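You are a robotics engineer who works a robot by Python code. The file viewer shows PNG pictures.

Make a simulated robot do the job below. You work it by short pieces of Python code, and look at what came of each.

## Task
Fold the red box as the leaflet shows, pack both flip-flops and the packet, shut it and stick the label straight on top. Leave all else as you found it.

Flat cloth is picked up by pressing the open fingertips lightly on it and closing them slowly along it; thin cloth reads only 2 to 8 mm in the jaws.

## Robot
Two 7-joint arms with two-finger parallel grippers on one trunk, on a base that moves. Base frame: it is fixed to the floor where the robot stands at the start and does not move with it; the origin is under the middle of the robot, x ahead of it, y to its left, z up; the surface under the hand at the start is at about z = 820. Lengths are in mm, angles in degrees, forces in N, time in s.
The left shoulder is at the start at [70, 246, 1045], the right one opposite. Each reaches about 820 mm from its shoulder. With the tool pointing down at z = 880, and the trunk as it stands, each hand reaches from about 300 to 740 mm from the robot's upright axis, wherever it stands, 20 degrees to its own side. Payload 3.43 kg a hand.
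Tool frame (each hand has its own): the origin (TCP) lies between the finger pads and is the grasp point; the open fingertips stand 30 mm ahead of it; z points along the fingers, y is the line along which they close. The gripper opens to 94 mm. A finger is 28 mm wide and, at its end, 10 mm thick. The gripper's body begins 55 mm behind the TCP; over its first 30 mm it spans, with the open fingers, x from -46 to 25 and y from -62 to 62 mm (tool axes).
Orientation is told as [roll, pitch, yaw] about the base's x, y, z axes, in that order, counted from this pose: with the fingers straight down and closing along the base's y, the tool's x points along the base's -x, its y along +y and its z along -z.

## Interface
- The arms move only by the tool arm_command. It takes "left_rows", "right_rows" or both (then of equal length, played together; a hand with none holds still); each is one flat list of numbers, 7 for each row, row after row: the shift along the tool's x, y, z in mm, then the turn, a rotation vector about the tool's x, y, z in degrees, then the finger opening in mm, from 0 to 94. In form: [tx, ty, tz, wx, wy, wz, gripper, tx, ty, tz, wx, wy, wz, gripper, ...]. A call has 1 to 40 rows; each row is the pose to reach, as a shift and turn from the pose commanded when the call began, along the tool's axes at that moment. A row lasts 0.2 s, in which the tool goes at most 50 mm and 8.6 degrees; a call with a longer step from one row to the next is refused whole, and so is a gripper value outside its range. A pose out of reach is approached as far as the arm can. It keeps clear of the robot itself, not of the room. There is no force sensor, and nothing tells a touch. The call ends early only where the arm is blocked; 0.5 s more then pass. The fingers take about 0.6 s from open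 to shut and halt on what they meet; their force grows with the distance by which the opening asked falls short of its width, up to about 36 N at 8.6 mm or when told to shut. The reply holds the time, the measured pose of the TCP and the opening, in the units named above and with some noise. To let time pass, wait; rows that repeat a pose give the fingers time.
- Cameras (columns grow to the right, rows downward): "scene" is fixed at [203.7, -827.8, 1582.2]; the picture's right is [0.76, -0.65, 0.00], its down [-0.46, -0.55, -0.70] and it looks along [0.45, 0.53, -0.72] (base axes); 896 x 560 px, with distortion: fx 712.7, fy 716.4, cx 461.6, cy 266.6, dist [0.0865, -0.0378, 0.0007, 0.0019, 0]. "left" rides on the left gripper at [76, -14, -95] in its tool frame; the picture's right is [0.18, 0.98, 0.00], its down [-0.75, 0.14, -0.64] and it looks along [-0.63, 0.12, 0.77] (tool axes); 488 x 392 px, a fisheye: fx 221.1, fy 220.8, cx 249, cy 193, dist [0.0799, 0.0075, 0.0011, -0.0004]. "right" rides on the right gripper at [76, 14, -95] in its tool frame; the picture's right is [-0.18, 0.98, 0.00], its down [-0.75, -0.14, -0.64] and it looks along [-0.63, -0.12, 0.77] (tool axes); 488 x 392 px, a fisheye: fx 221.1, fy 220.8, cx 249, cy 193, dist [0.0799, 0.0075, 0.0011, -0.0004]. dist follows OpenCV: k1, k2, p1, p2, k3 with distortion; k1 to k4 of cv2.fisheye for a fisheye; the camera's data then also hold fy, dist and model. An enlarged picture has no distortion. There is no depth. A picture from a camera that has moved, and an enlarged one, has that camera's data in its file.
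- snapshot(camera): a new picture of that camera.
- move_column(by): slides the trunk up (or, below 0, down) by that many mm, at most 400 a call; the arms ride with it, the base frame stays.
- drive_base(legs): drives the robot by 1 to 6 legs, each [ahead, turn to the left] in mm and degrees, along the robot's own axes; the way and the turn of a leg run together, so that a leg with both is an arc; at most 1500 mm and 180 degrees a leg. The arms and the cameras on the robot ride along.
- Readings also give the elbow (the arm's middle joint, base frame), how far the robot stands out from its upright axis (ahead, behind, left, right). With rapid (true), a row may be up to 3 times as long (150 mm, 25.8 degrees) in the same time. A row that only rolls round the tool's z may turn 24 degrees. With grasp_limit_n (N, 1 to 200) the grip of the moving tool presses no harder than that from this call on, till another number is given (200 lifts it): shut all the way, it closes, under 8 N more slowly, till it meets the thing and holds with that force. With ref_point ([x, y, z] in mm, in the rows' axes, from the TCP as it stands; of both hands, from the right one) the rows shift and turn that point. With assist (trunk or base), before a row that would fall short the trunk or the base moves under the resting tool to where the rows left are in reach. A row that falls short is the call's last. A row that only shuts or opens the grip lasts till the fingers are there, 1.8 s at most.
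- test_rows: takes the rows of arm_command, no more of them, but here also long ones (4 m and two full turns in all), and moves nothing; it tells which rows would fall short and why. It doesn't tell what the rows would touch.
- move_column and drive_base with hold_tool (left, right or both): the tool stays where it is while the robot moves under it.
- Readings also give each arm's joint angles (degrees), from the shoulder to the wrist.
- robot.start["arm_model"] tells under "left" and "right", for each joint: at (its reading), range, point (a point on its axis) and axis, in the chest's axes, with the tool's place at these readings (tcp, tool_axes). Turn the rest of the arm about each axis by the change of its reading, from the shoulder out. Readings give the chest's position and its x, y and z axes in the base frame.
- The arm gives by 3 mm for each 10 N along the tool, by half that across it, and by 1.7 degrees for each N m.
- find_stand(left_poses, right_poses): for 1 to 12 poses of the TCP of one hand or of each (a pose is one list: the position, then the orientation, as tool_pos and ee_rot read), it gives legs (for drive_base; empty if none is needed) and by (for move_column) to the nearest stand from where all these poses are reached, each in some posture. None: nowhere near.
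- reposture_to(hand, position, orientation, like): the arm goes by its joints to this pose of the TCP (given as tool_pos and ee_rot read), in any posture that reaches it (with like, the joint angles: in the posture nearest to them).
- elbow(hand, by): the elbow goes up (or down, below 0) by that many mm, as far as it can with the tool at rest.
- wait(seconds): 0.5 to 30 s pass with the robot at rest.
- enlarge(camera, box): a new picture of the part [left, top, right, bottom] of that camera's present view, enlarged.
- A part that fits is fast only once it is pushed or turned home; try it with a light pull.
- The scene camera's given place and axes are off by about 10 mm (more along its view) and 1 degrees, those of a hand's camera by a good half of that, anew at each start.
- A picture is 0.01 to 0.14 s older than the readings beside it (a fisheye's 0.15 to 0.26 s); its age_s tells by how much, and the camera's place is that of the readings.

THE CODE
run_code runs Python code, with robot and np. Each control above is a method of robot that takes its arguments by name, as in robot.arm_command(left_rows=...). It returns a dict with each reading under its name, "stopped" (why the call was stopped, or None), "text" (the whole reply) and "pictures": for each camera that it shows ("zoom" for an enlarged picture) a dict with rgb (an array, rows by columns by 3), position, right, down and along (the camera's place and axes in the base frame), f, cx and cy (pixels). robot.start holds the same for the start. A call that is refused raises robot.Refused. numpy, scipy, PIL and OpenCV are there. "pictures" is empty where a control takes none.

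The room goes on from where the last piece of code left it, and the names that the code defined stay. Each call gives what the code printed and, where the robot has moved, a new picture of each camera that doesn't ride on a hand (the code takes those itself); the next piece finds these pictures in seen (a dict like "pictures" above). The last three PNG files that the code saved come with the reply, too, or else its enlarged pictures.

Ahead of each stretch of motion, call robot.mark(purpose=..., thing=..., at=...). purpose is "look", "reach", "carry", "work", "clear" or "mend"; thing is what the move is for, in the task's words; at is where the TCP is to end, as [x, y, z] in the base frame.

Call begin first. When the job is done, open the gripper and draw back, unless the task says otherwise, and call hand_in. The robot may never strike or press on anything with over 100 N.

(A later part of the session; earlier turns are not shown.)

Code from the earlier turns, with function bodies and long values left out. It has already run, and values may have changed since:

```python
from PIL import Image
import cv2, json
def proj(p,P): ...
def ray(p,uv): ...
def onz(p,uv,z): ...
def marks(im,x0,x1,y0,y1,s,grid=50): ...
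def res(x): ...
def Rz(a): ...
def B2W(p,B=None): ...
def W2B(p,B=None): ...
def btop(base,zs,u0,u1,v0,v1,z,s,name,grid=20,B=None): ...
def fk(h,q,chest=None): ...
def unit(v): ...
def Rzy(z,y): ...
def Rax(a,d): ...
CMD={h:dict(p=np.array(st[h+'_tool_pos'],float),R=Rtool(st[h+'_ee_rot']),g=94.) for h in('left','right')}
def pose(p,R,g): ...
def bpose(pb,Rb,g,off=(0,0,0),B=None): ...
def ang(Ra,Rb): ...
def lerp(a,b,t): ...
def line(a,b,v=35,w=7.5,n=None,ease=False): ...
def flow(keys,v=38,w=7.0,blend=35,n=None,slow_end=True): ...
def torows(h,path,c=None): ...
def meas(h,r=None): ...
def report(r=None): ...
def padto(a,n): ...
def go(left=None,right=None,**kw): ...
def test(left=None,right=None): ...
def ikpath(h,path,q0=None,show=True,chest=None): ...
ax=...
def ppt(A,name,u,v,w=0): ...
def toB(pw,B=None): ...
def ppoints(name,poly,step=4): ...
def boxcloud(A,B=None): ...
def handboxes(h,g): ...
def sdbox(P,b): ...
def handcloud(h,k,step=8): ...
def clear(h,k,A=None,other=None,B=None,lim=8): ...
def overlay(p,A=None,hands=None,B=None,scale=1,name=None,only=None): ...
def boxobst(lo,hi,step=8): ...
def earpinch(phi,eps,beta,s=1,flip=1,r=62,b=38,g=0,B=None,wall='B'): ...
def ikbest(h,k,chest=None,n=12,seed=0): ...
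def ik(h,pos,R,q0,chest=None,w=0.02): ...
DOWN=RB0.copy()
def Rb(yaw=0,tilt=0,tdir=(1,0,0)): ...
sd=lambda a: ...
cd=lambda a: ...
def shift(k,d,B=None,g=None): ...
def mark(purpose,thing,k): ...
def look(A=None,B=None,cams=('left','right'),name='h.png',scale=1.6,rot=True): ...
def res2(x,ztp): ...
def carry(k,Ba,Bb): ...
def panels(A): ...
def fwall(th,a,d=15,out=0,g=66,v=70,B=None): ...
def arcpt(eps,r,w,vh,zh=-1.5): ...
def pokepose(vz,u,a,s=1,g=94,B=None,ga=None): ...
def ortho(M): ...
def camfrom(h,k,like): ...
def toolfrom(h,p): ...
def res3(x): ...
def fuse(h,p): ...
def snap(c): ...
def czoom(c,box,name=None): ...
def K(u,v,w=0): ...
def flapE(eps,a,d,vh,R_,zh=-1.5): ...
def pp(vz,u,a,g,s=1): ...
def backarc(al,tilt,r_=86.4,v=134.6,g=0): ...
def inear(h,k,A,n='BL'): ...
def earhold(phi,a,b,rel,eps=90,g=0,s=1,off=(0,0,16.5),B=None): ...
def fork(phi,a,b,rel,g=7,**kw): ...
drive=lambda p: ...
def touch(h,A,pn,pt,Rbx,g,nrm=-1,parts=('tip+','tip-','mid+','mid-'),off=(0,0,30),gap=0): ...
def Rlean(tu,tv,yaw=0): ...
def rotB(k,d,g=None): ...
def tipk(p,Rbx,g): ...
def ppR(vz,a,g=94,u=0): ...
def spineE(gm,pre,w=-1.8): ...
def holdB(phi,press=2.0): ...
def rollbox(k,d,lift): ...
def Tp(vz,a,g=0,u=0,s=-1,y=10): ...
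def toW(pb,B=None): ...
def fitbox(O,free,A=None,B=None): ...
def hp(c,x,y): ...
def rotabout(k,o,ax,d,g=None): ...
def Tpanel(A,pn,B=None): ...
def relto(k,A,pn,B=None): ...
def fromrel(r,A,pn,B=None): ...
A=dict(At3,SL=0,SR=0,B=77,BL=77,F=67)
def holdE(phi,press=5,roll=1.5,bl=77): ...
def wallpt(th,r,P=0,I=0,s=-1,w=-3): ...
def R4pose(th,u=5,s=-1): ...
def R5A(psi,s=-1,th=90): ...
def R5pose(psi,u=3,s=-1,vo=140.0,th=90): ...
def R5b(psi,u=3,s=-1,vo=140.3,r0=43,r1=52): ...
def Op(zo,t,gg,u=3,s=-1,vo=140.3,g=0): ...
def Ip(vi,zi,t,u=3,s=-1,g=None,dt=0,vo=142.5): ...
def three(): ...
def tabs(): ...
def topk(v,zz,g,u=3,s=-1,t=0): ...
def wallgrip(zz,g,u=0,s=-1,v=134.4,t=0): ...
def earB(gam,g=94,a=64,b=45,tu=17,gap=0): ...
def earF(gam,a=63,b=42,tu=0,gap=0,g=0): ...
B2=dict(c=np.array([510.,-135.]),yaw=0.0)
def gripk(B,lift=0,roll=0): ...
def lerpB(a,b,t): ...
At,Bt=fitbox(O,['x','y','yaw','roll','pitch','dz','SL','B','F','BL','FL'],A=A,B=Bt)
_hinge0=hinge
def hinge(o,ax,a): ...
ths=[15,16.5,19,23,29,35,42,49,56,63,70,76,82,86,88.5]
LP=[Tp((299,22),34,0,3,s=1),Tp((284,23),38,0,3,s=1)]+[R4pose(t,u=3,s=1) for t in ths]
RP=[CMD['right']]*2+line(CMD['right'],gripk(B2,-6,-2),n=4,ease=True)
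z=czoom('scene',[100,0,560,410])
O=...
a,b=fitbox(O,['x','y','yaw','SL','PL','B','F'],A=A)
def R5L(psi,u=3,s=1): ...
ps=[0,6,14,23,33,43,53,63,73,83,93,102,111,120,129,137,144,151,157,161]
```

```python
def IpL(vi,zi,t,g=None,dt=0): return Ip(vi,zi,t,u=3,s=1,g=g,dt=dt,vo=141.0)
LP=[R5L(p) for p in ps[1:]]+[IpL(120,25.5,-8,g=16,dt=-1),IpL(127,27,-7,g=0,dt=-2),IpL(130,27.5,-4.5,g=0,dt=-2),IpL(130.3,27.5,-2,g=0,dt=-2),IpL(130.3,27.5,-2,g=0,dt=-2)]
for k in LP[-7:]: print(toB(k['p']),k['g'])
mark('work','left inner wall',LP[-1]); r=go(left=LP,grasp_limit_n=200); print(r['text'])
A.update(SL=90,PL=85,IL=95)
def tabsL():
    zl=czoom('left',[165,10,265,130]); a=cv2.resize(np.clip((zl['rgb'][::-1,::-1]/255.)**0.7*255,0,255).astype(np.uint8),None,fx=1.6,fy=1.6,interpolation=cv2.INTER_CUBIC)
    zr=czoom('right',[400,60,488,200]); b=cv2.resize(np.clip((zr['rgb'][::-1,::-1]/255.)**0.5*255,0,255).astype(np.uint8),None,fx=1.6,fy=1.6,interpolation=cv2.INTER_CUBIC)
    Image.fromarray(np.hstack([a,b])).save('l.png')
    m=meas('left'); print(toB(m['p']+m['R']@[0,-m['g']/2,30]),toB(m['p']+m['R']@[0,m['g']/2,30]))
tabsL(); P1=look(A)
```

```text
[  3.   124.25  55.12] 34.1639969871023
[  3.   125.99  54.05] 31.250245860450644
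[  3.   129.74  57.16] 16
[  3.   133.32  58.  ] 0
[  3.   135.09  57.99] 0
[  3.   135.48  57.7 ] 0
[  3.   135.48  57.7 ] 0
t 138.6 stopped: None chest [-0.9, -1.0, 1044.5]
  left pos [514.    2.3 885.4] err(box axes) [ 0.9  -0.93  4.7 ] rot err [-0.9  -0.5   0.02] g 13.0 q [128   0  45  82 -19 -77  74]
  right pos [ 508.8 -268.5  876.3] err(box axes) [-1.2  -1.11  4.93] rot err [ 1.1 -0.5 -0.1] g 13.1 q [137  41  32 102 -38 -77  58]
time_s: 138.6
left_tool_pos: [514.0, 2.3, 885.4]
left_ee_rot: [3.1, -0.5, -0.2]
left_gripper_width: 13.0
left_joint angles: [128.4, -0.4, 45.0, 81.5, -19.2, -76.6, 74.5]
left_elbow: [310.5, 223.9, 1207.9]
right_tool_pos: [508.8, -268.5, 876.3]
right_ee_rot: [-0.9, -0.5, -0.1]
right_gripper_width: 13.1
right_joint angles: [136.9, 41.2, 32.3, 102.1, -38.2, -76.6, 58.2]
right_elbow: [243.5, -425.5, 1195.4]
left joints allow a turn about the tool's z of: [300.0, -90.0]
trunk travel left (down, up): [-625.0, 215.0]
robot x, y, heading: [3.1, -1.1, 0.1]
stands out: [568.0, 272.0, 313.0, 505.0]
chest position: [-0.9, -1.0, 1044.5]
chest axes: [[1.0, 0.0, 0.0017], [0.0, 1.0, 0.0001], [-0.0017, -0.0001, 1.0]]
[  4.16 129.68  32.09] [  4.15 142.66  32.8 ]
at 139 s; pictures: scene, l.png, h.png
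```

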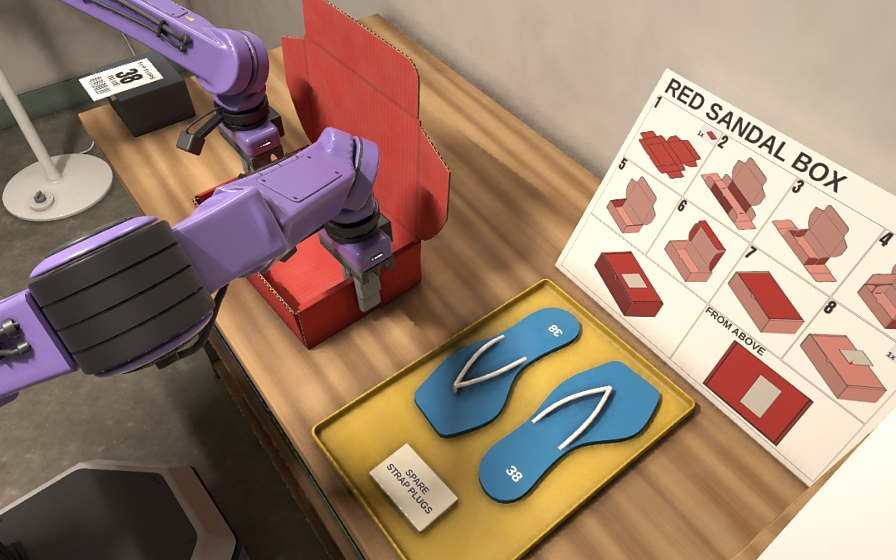

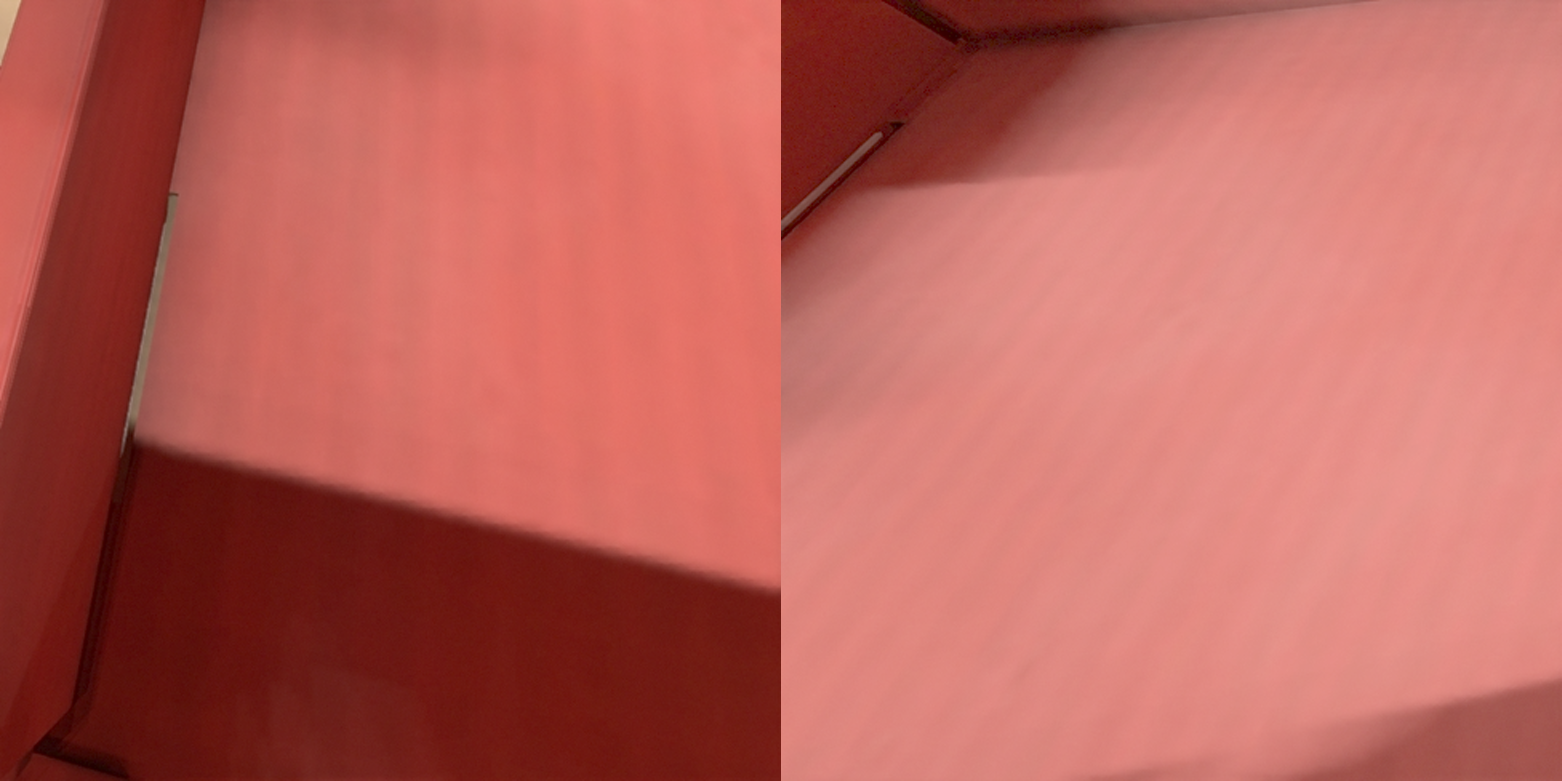

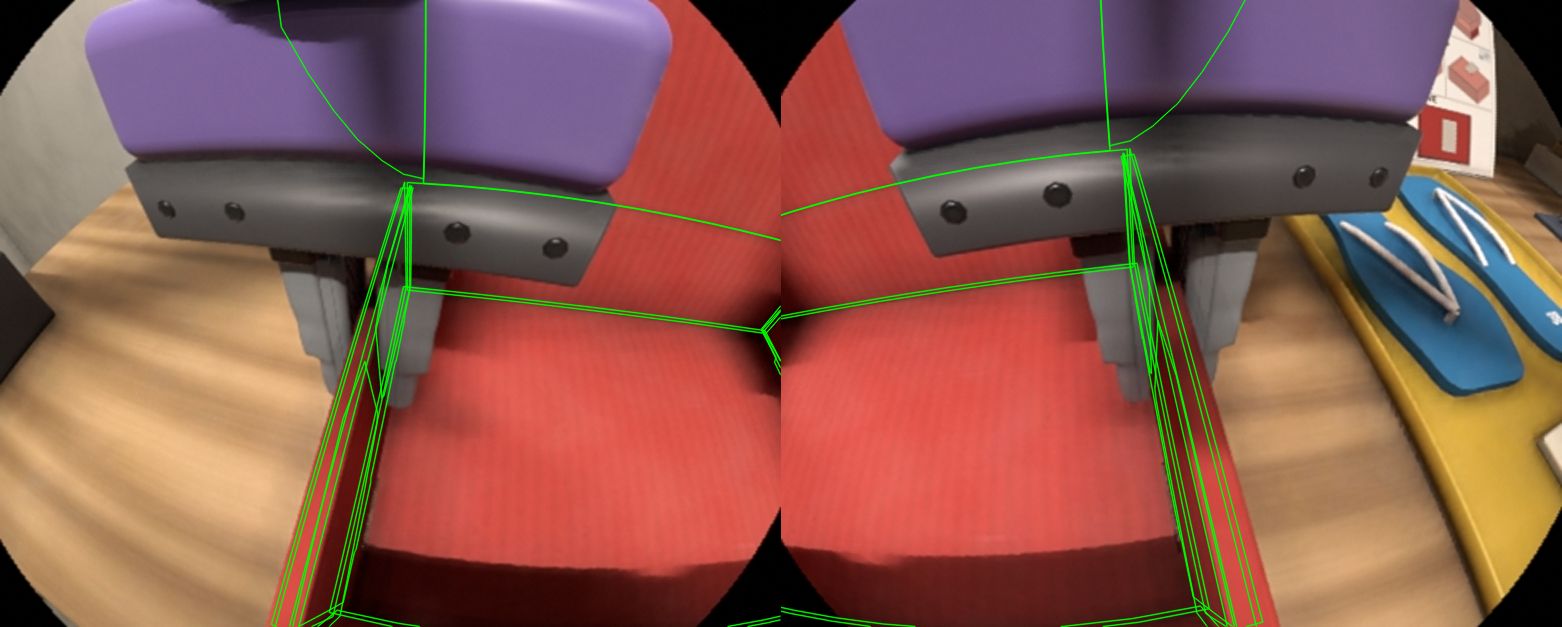

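```python
BOX=dict(c=np.array([509.6,-133.6]),yaw=-0.2)
LP=[IpL(131,23,-4,g=0,dt=-1.5),IpL(131,19,-6,g=0,dt=-1),IpL(131,16,-7,g=0,dt=-1),IpL(131,14,-7,g=0,dt=-1)]
mark('work','left inner wall',LP[-1]); r=go(left=LP,grasp_limit_n=16); print(r['text'][-200:])
def tabsL():
    zl=czoom('left',[200,10,280,130]); a=cv2.resize(np.clip((zl['rgb'][::-1,::-1]/255.)**0.7*255,0,255).astype(np.uint8),None,fx=1.6,fy=1.6,interpolation=cv2.INTER_CUBIC)
    zr=czoom('right',[448,130,488,200]); b=cv2.resize(np.clip((zr['rgb'][::-1,::-1]/255.)**0.5*255,0,255).astype(np.uint8),None,fx=1.6,fy=1.6,interpolation=cv2.INTER_CUBIC)
    Image.fromarray(np.hstack([a,b])).save('l.png')
    m=meas('left'); print(toB(m['p']+m['R']@[0,-m['g']/2,30]),toB(m['p']+m['R']@[0,m['g']/2,30]))
tabsL()
```

```text
t 140.2 stopped: None chest [-1.5, 0.2, 1045.3]
  left pos [513.6   2.7 880.2] err(box axes) [ 0.52  0.17 12.34] rot err [-1.2  -0.5   0.19] g 16.0 q [127  -3  44  79 -20 -80  77]
  right pos [ 508.7 -268.5  876.3] err(box axes) [-1.3  -1.11  4.93] rot err [ 1.1 -0.5 -0.2] g 13.1 q [137  41  32 102 -38 -77  58]

robot x, y, heading: [3.1, -1.1, 0.1]
stands out: [568.0, 272.0, 311.0, 505.0]
chest position: [-1.5, 0.2, 1045.3]
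chest axes: [[1.0, -0.0001, 0.0025], [0.0001, 1.0, -0.0004], [-0.0025, 0.0004, 1.0]]
[  3.81 131.92  26.46] [  3.74 147.81  28.36]
at 140 s; pictures: scene, l.png
```

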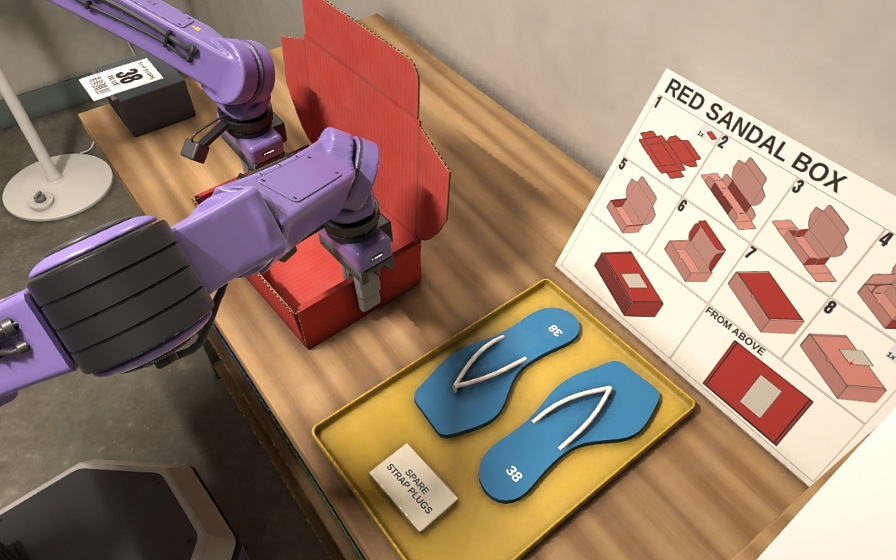

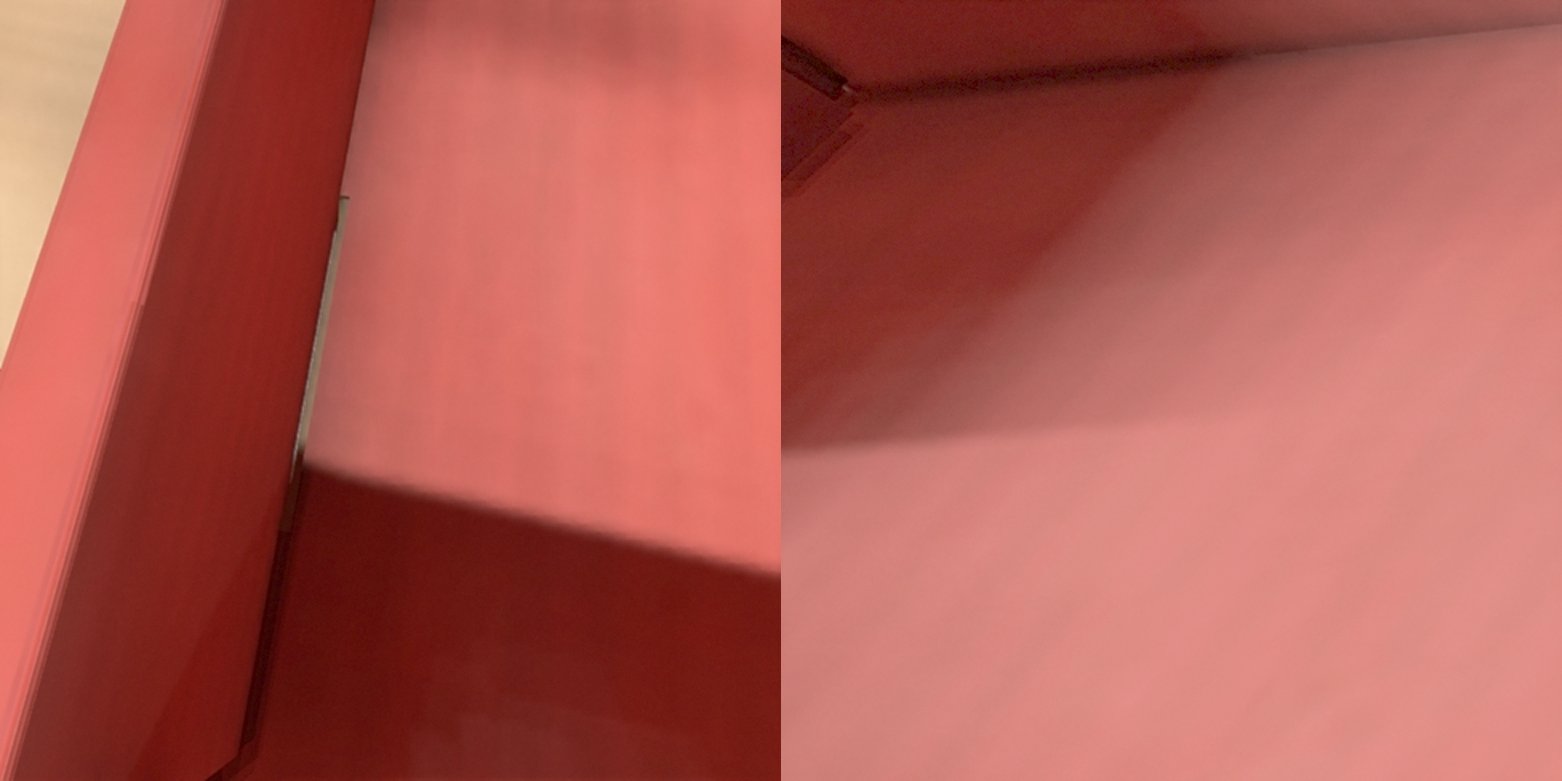

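```python
zr=czoom('right',[400,60,488,200]); b0=cv2.resize(np.clip((zr['rgb'][::-1,::-1]/255.)**0.5*255,0,255).astype(np.uint8),None,fx=1.6,fy=1.6,interpolation=cv2.INTER_CUBIC)
m=meas('left')
tk=lambda v,zz,t=0: topk(v,zz,24,u=3,s=1,t=t)
k1=pose(m['p']+[0,0,2],Rz(BOX['yaw'])@Rb(0,-3,(0,-1,0)),24)
keys=[k1,tk(118,50,-1),tk(118,86),tk(131,86),tk(131,76)]
LP=[k1]+flow(keys,v=28,blend=6)+[tk(131,70),tk(131,64),tk(131,60),tk(131,58)]
mark('work','left inner wall',LP[-1]); r=go(left=LP,grasp_limit_n=200); print(r['text'][-200:])
zr=czoom('right',[400,60,488,200]); b1=cv2.resize(np.clip((zr['rgb'][::-1,::-1]/255.)**0.5*255,0,255).astype(np.uint8),None,fx=1.6,fy=1.6,interpolation=cv2.INTER_CUBIC)
Image.fromarray(np.hstack([b0,b1])).save('l.png')
m=meas('left'); print(toB(m['p']+m['R']@[0,-m['g']/2,30]))
A.update(PL=93,IL=87); P1=look(A)
```

```text
t 142.4 stopped: None chest [-1.6, -0.2, 1045.3]
  left pos [513.5  12.6 925.3] err(box axes) [ 0.39 -1.79 14.3 ] rot err [-1.  -0.3  0.1] g 24.0 q [131   5  48  84 -17 -78  73]
  right pos [ 509.6 -266.3  875.5] err(box axes) [-0.4   1.09  4.13] rot err [ 1.1  -0.6  -0.09] g 13.1 q [137  41  32 102 -38 -76  58]
robot x, y, heading: [3.2, -1.1, 0.1]
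stands out: [568.0, 272.0, 323.0, 504.0]
chest position: [-1.6, -0.2, 1045.3]
chest axes: [[1.0, 0.0004, 0.0027], [-0.0004, 1.0, 0.0001], [-0.0027, -0.0001, 1.0]]
[  3.57 133.69  72.51]
at 142 s; pictures: scene, l.png, h.png
```

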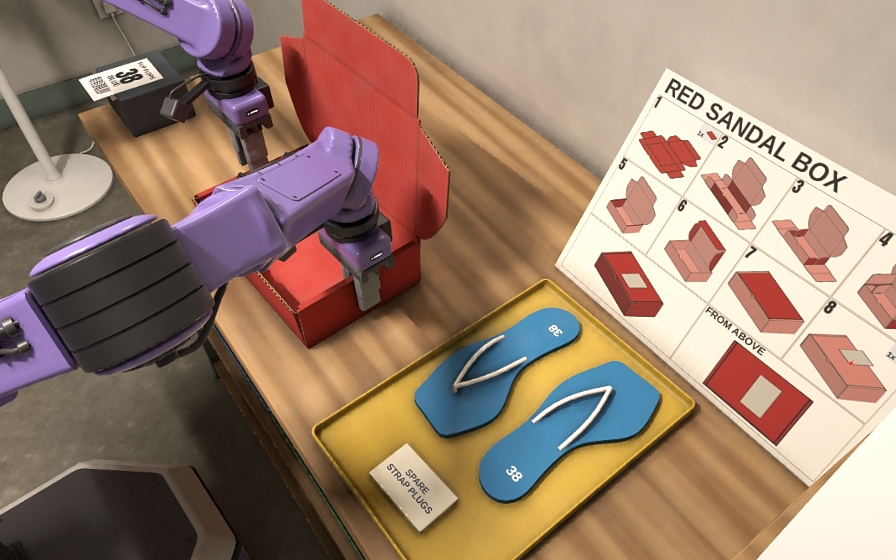

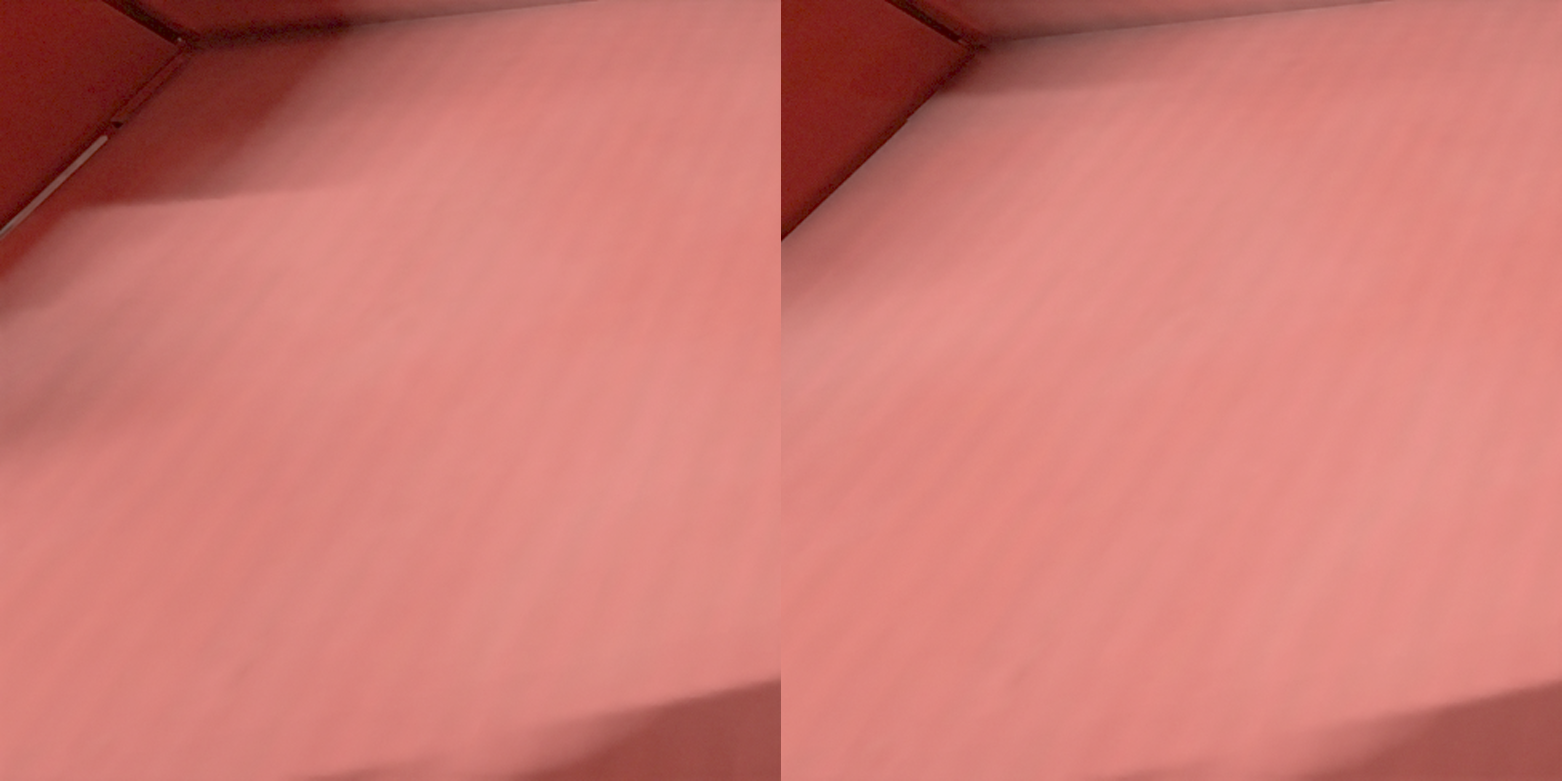

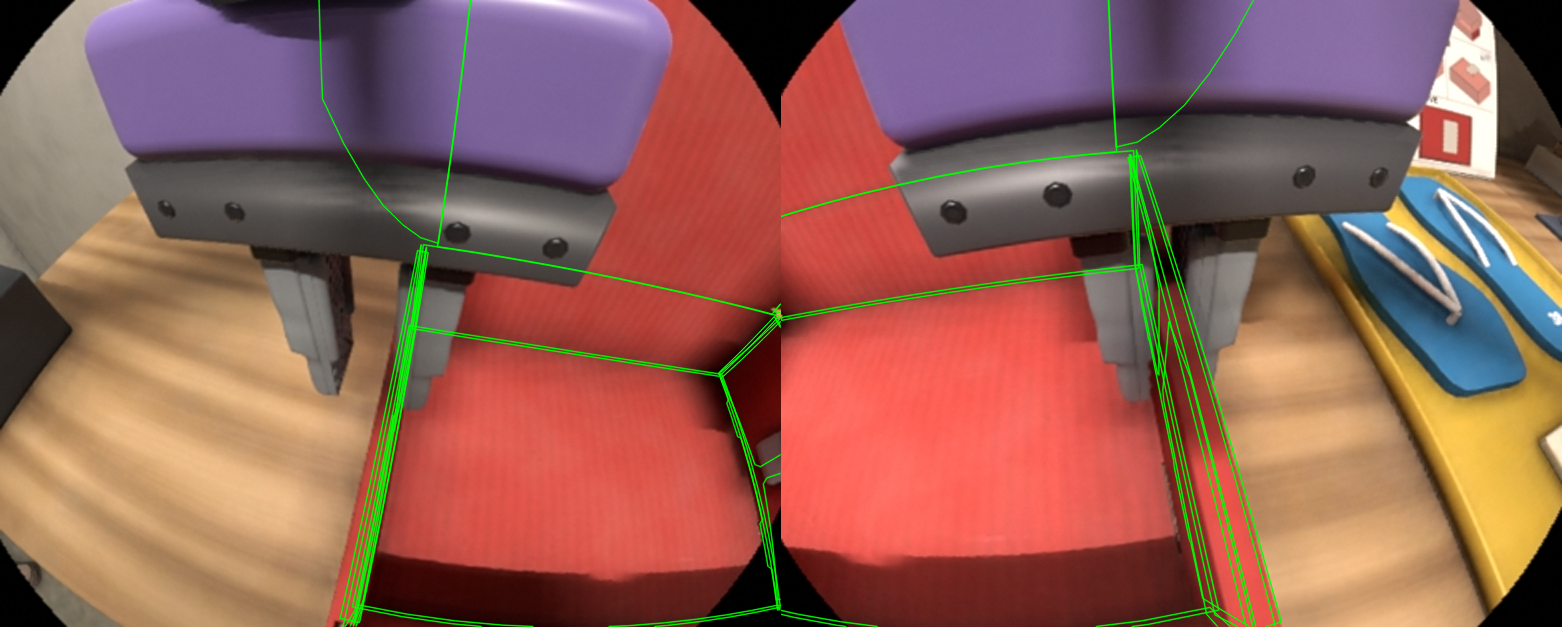

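```python
ZF=czoom('scene',[350,290,690,545]); overlay(ZF,None,scale=1.8,name='z1.png')
zr=czoom('right',[0,100,190,290]); Image.fromarray(cv2.resize(zr['rgb'][::-1,::-1],None,fx=2,fy=2,interpolation=cv2.INTER_CUBIC)).save('r.png')
```

```text
at 142 s; pictures: z1.png, r.png
```

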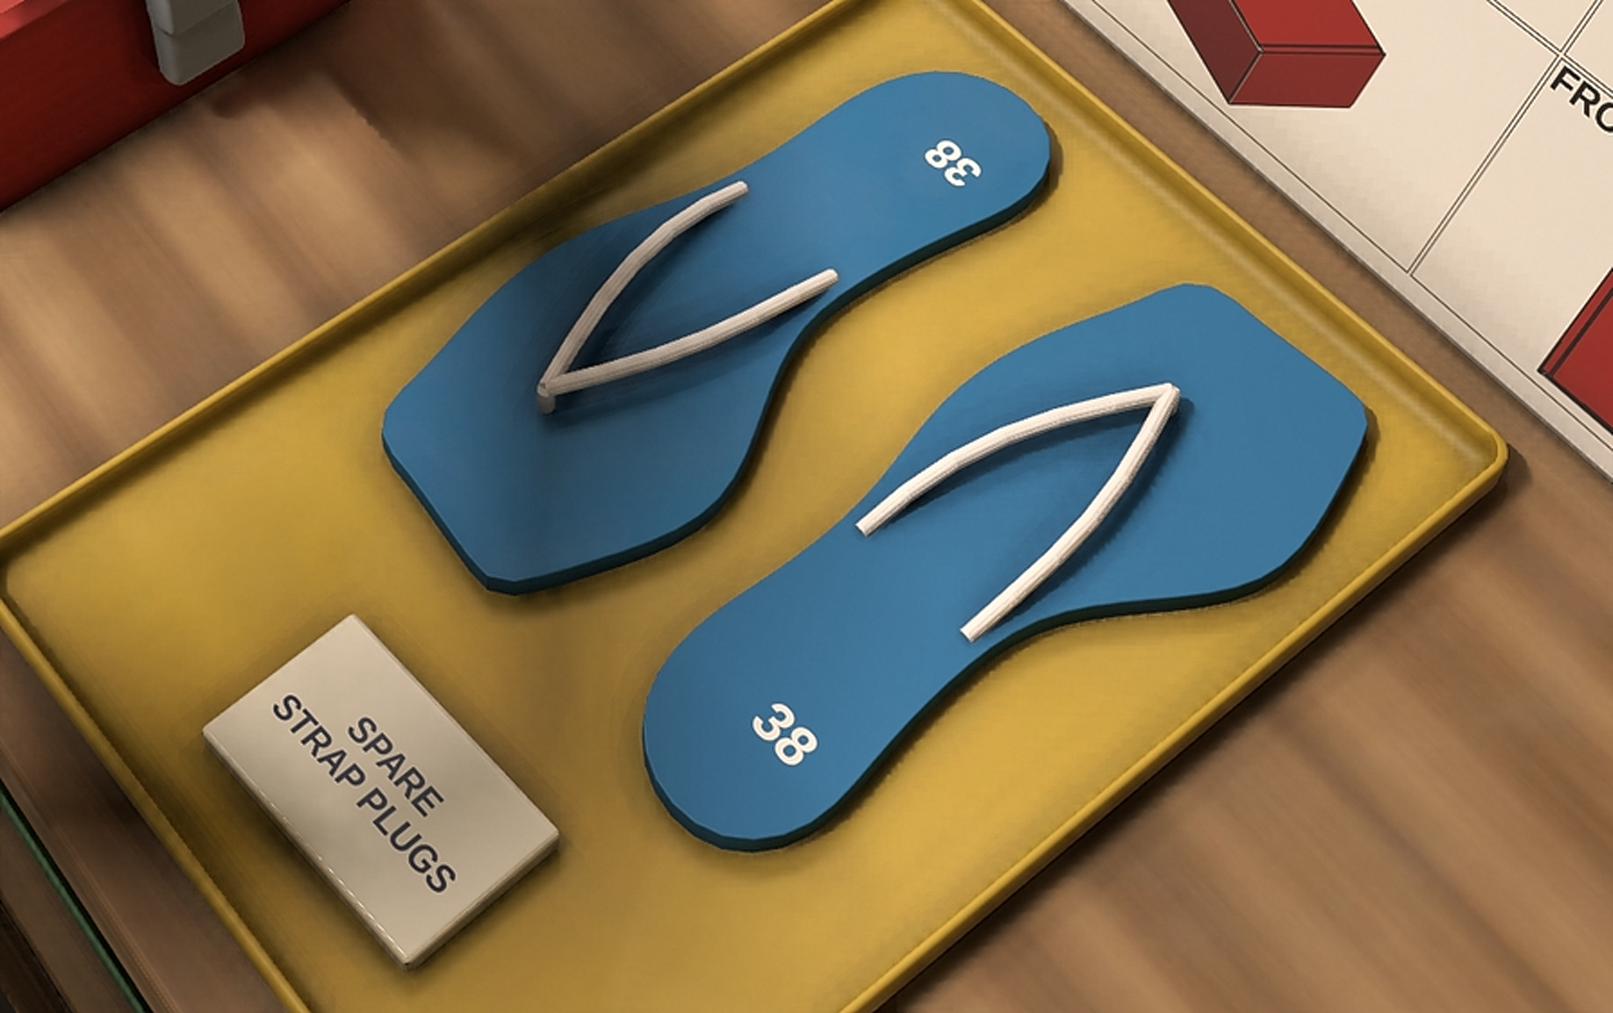

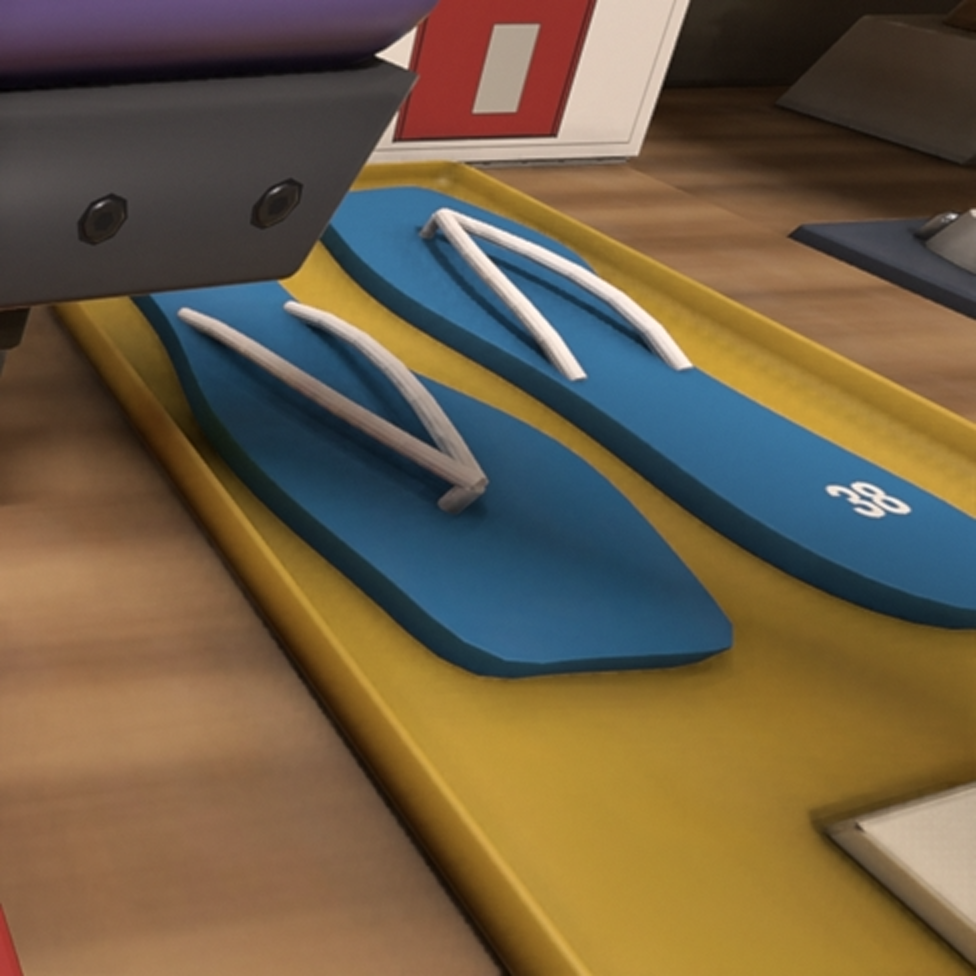

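```python
def tri(obs):
    M=np.zeros((3,3)); b=np.zeros(3); L=[]
    for p,uv in obs:
        d=ray(p,uv); Q=np.eye(3)-np.outer(d,d); M+=Q; b+=Q@p['position']; L.append((Q,p['position']))
    x=np.linalg.solve(M,b); return x,[round(float(np.linalg.norm(Q@(x-o))),1) for Q,o in L]
S=lambda x,y,p=None,s=1.8:(p or ZF,((x+.5)/s-.5,(y+.5)/s-.5))
Rr=lambda x,y:(zr,((975-x+.5)/2-.5,(975-y+.5)/2-.5))
for n,a,b in[('1 endA',(743,188),(183,316)),('1 endB',(834,276),(290,307)),('1 post base',(546,407),(447,504)),('1 post top',(546,387),(480,482)),('2 endA',(864,529),(574,374)),('2 endB',(968,636),(682,366)),('2 top',(1172,390),(443,215)),('38',(785,735),(868,499)),('packet',(352,617),(860,826)),('toe cornerB',(520,582),(731,640))]:
    print(n,*tri([S(*a),Rr(*b)]))
def topview(p,x0,x1,y0,y1,z,s=3):
    xs=np.arange(x1,x0,-1/s); ys=np.arange(y1,y0,-1/s); X,Y=np.meshgrid(xs,ys,indexing='ij')
    uv=proj(p,np.c_[X.ravel(),Y.ravel(),np.full(X.size,z)]).reshape(*X.shape,2).astype(np.float32)
    return cv2.remap(p['rgb'],uv[...,0],uv[...,1],cv2.INTER_CUBIC)
im=topview(ZF,350,740,-660,-370,831); im=marks(im,350,740,-660,-370,3,50); Image.fromarray(im).save('t.png')
```

```text
1 endA [ 614.84 -423.7   833.12] [1.0, 1.0]
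1 endB [ 613.02 -467.53  833.76] [0.8, 0.8]
1 post base [ 514.86 -445.85  833.9 ] [0.2, 0.2]
1 post top [ 514.34 -446.01  844.45] [0.4, 0.4]
2 endA [ 558.42 -537.67  834.27] [0.3, 0.3]
2 endB [ 556.59 -581.36  834.11] [0.0, 0.0]
2 top [ 655.36 -567.29  843.37] [1.1, 1.1]
38 [ 496.43 -569.97  834.04] [0.1, 0.1]
packet [ 428.47 -463.    831.68] [0.1, 0.1]
toe cornerB [ 469.52 -485.36  831.26] [2.4, 2.4]
at 142 s; pictures: t.png
```

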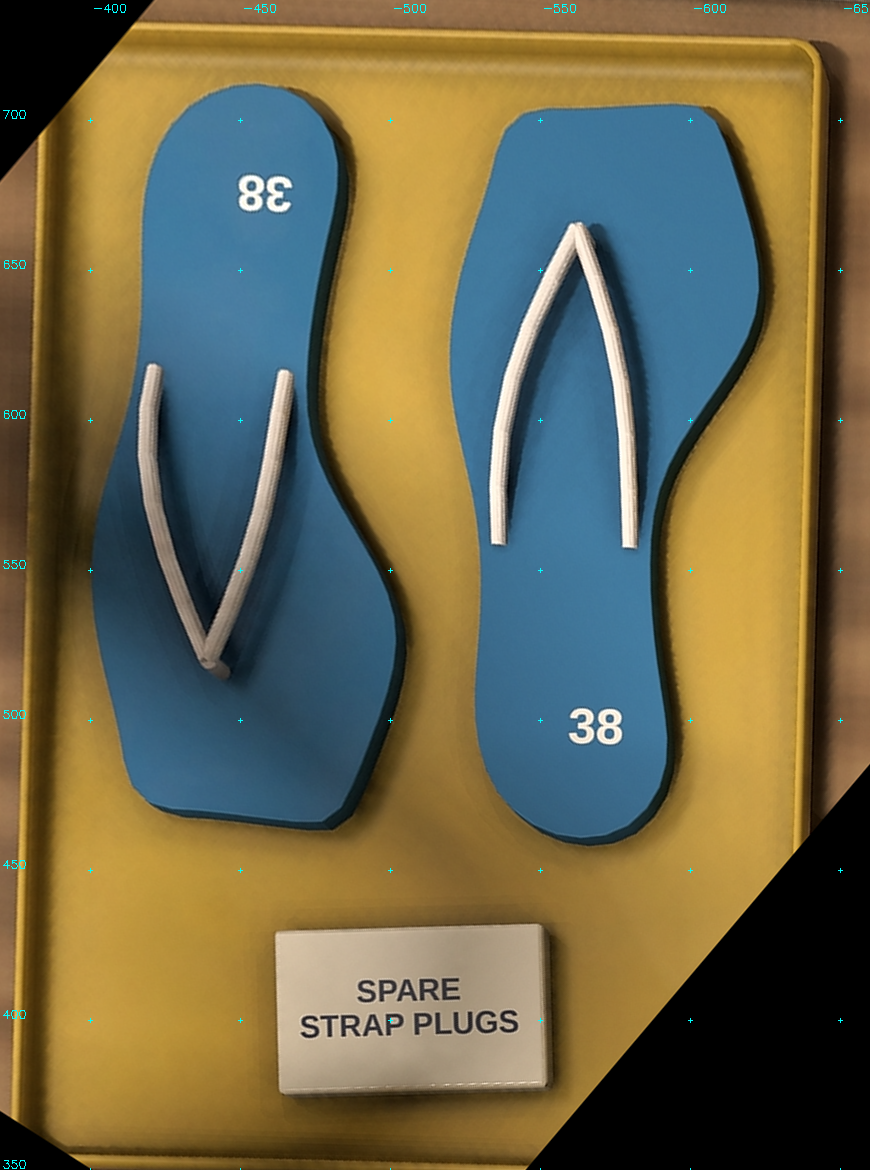

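```python
s=3; x1,y1=740,-370
im=topview(ZF,350,740,-660,-370,833.5,s)
hsv=cv2.cvtColor(im,cv2.COLOR_RGB2HSV)
mask=((hsv[...,0]>90)&(hsv[...,0]<125)&(im[...,2]>50)&(im[...,2].astype(int)>im[...,0].astype(int)+12)).astype(np.uint8)
mask=cv2.morphologyEx(mask,cv2.MORPH_CLOSE,np.ones((25,25),np.uint8)); mask=cv2.morphologyEx(mask,cv2.MORPH_OPEN,np.ones((5,5),np.uint8))
cs=sorted(cv2.findContours(mask,cv2.RETR_EXTERNAL,cv2.CHAIN_APPROX_NONE)[0],key=cv2.contourArea)[-2:]
FF=sorted([np.c_[x1-c[:,0,1]/s,y1-c[:,0,0]/s] for c in cs],key=lambda P:-P[:,1].mean())
vis=im.copy(); cv2.drawContours(vis,cs,-1,(255,0,0),1); Image.fromarray(marks(vis,350,740,-660,-370,3,50)).save('t.png')
for P in FF:
    print(P.min(0),P.max(0)); M=cv2.moments(P.astype(np.float32)); print('centroid',M['m10']/M['m00'],M['m01']/M['m00'])
    for x in range(540,650,10):
        q=P[np.abs(P[:,0]-x)<0.4,1]; print('   ',x,round(q.max(),1),round(q.min(),1),'w',round(np.ptp(q),1),'c',round((q.max()+q.min())/2,1))
PK=np.array([onz(*S(x,y),831.7) for x,y in[(352,616),(558,831),(407,959),(205,729)]]); print(PK,PK.mean(0),np.linalg.norm(PK-np.roll(PK,1,0),axis=1))
```

```text
[ 464.33 -503.  ] [ 710.   -402.33]
centroid 575.4662355648612 -449.9733942618279
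    540 -402.7 -500.7 w 98.0 c -451.7
    550 -402.3 -496.3 w 94.0 c -449.3
    560 -403.0 -491.0 w 88.0 c -447.0
    570 -404.7 -485.0 w 80.3 c -444.8
    580 -407.3 -480.0 w 72.7 c -443.7
    590 -410.3 -476.0 w 65.7 c -443.2
    600 -413.3 -474.0 w 60.7 c -443.7
    610 -415.7 -473.7 w 58.0 c -444.7
    620 -417.3 -474.0 w 56.7 c -445.7
    630 -418.3 -475.0 w 56.7 c -446.7
    640 -418.7 -476.7 w 58.0 c -447.7
[ 458.67 -623.33] [ 703.33 -521.  ]
centroid 594.2428512524434 -566.8770841912541
    540 -531.3 -587.7 w 56.3 c -559.5
    550 -531.3 -587.7 w 56.3 c -559.5
    560 -530.7 -588.0 w 57.3 c -559.3
    570 -529.3 -589.3 w 60.0 c -559.3
    580 -527.3 -592.3 w 65.0 c -559.8
    590 -525.0 -597.3 w 72.3 c -561.2
    600 -523.0 -603.7 w 80.7 c -563.3
    610 -521.7 -610.7 w 89.0 c -566.2
    620 -521.0 -616.7 w 95.7 c -568.8
    630 -521.7 -621.3 w 99.7 c -571.5
    640 -523.0 -623.3 w 100.3 c -573.2
[[ 428.54 -462.76  831.7 ]
 [ 431.78 -549.97  831.7 ]
 [ 379.08 -551.38  831.7 ]
 [ 376.49 -464.14  831.7 ]] [ 403.97 -507.06  831.7 ] [52.07 87.27 52.73 87.29]
at 142 s; pictures: t.png
```

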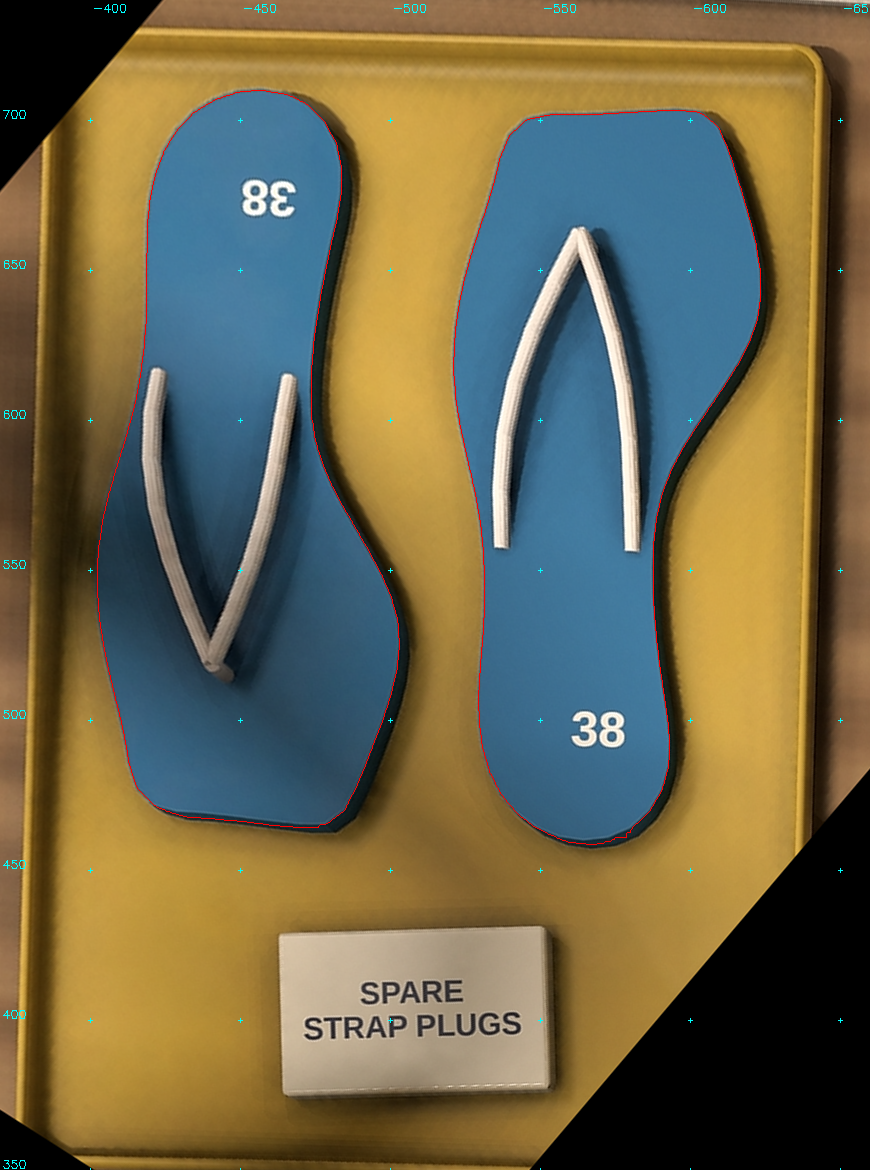

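```python
from scipy.optimize import minimize
from scipy.spatial import cKDTree
R2=lambda a:np.array([[cd(a),-sd(a)],[sd(a),cd(a)]])
GP=[np.array([620,-445.7]),np.array([549,-559.5])]; GY=[-5.5,0.0]
Fs=[P[::6] for P in FF]
def placed(i,x): return (Fs[i]-GP[i])@R2(x[2]).T+x[:2]
def gap(Pf,Pb):
    vs=np.arange(-120,121,3.); out=[]
    for v in vs:
        a=Pf[np.abs(Pf[:,1]-v)<2,0]; b=Pb[np.abs(Pb[:,1]-v)<2,0]
        out.append(b.min()-a.max() if len(a) and len(b) else 99)
    return vs,np.array(out)
res={}
for sg in(90,-90):
  for front in(0,1):
    best=None
    for d0 in np.arange(-12,12.1,1):
      for d1 in np.arange(-12,12.1,1):
        X={}
        for i,d in((0,d0),(1,d1)):
            P=placed(i,np.array([0,0,sg+d]))
            X[i]=np.array([(-83-P[:,0].min()) if i==front else (87-P[:,0].max()),-(P[:,1].max()+P[:,1].min())/2,sg+d]); 
            if np.ptp(P[:,1])>248: X=None; break
        if X is None: continue
        vs,g=gap(placed(front,X[front]),placed(1-front,X[1-front]))
        if best is None or g.min()>best[0]: best=(g.min(),X,[g[np.abs(vs-X[i][1])<15].min() for i in(0,1)],[np.ptp(placed(i,X[i])[:,1]) for i in (0,1)])
    res[sg,front]=best; print(sg,front,best)
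import matplotlib; matplotlib.use('Agg'); import matplotlib.pyplot as plt
fig,ax=plt.subplots(2,2,figsize=(12,9))
for a_,(key,b) in zip(ax.ravel(),res.items()):
    for i in(0,1):
        P=placed(i,b[1][i]); a_.plot(-P[:,1],P[:,0]); a_.plot(-b[1][i][1],b[1][i][0],'+')
    a_.plot([-129.8,129.8,129.8,-129.8,-129.8],[-89.7,-89.7,89.7,89.7,-89.7],'r'); a_.set_aspect('equal'); a_.set_title(str(key))
fig.savefig('t.png',dpi=80)
```

```text
90 0 (np.float64(-2.156306761219568), {0: array([-41.96,  32.2 ,  92.  ]), 1: array([ 41.48, -35.68, 101.  ])}, [np.float64(1.3678881695092073), np.float64(-1.8018652072215176)], [np.float64(245.1214855417295), np.float64(246.9401954432053)])
90 1 (np.float64(-1.9494712714239668), {0: array([41.18, 34.86, 83.  ]), 1: array([-42.03, -32.77,  92.  ])}, [np.float64(-1.9494712714239668), np.float64(1.4059627754674153)], [np.float64(246.43538391252793), np.float64(245.57624041064798)])
-90 0 (np.float64(-1.9494712714239846), {0: array([-37.18, -34.86, -97.  ]), 1: array([ 46.03,  32.77, -88.  ])}, [np.float64(-1.9494712714239846), np.float64(1.4059627754673834)], [np.float64(246.43538391252798), np.float64(245.57624041064798)])
-90 1 (np.float64(-2.156306761219568), {0: array([ 45.96, -32.2 , -88.  ]), 1: array([-37.48,  35.68, -79.  ])}, [np.float64(1.3678881695092073), np.float64(-1.801865207221514)], [np.float64(245.1214855417295), np.float64(246.9401954432053)])
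Traceback (most recent call last):
  File "code112", line 28, in <module>
    import matplotlib; matplotlib.use('Agg'); import matplotlib.pyplot as plt
    ^^^^^^^^^^^^^^^^^
ModuleNotFoundError: No module named 'matplotlib'
at 142 s; pictures: none, as the robot has not moved
```

```python
def wk(x,y,ztip,yaw,g,R=None):
    R=Rz(yaw)@DOWN if R is None else R
    return pose(np.array([x,y,ztip])-R[:,2]*30,R,g)
m=meas('right'); k0=pose(m['p'],CMD['right']['R'],30)
g1=wk(620,-445.7,826,-5.5,76)
keys=[k0,wk(510,-268,922,0,34),wk(560,-360,925,-2,70),wk(620,-445.7,880,-5.5,76),g1]
RP=[k0]+flow(keys,v=38,blend=30)
for k in RP: print(k['p'],round(k['g']),clear('right',k,A,lim=6))
kl=[CMD['left'],tk(131,95),bpose((10,215,125),Rb(0,10,(0,-1,0)),0,off=(0,0,30))]
LP=flow(kl,v=25,blend=12)
print([clear('left',k,A,lim=10) for k in LP[1:]])
mark('reach','first flip-flop',g1); go(left=LP,right=RP)
P1=look(A)
def drawFF(p,P,z,scale=1.6,name='r.png',col=(255,255,0)):
    im=cv2.resize(p['rgb'],None,fx=scale,fy=scale,interpolation=cv2.INTER_CUBIC)
    Q=P if P.shape[1]==3 else np.c_[P,np.full(len(P),z)]
    uv=(proj(p,Q)+.5)*scale-.5; cv2.polylines(im,[np.int32(np.round(uv*8))],True,col,1,cv2.LINE_AA,3); return im
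Image.fromarray(drawFF(P1['right'],FF[0],833.5,2.4)[::-1,::-1]).save('r.png')
```

```text
[ 509.6 -266.3  875.5] 30 []
[ 509.7  -266.75  895.53] 31 []
[ 509.84 -267.32  921.61] 32 []
[ 515.7  -278.43  948.18] 38 []
[ 531.59 -307.73  953.3 ] 50 []
[ 548.89 -339.48  954.16] 62 []
[ 567.65 -370.51  948.44] 70 []
[ 586.69 -398.12  934.98] 73 []
[ 604.67 -423.81  921.45] 74 []
[ 617.64 -442.33  901.5 ] 76 []
[ 620.   -445.7   876.04] 76 []
[ 620.  -445.7  856. ] 76 [(5.8, 'tip+', 'table'), (5.8, 'tip-', 'table')]
[[], [], [], [], []]
t 146.0 stopped: None chest [-0.1, -1.4, 1043.2]
  left pos [519.8  85.6 976. ] err(box axes) [-0.57 -0.98 -1.54] rot err [0.1 0.  0.1] g 0.1 q [137  22  48  90 -16 -80  66]
  right pos [ 621.2 -446.4  854.9] err(box axes) [ 1.2 -0.7 -1.1] rot err [ 0.2  -0.02  0.2 ] g 76.5 q [114  39  35  52 -24 -88  29]
at 146 s; pictures: scene, h.png, r.png
```

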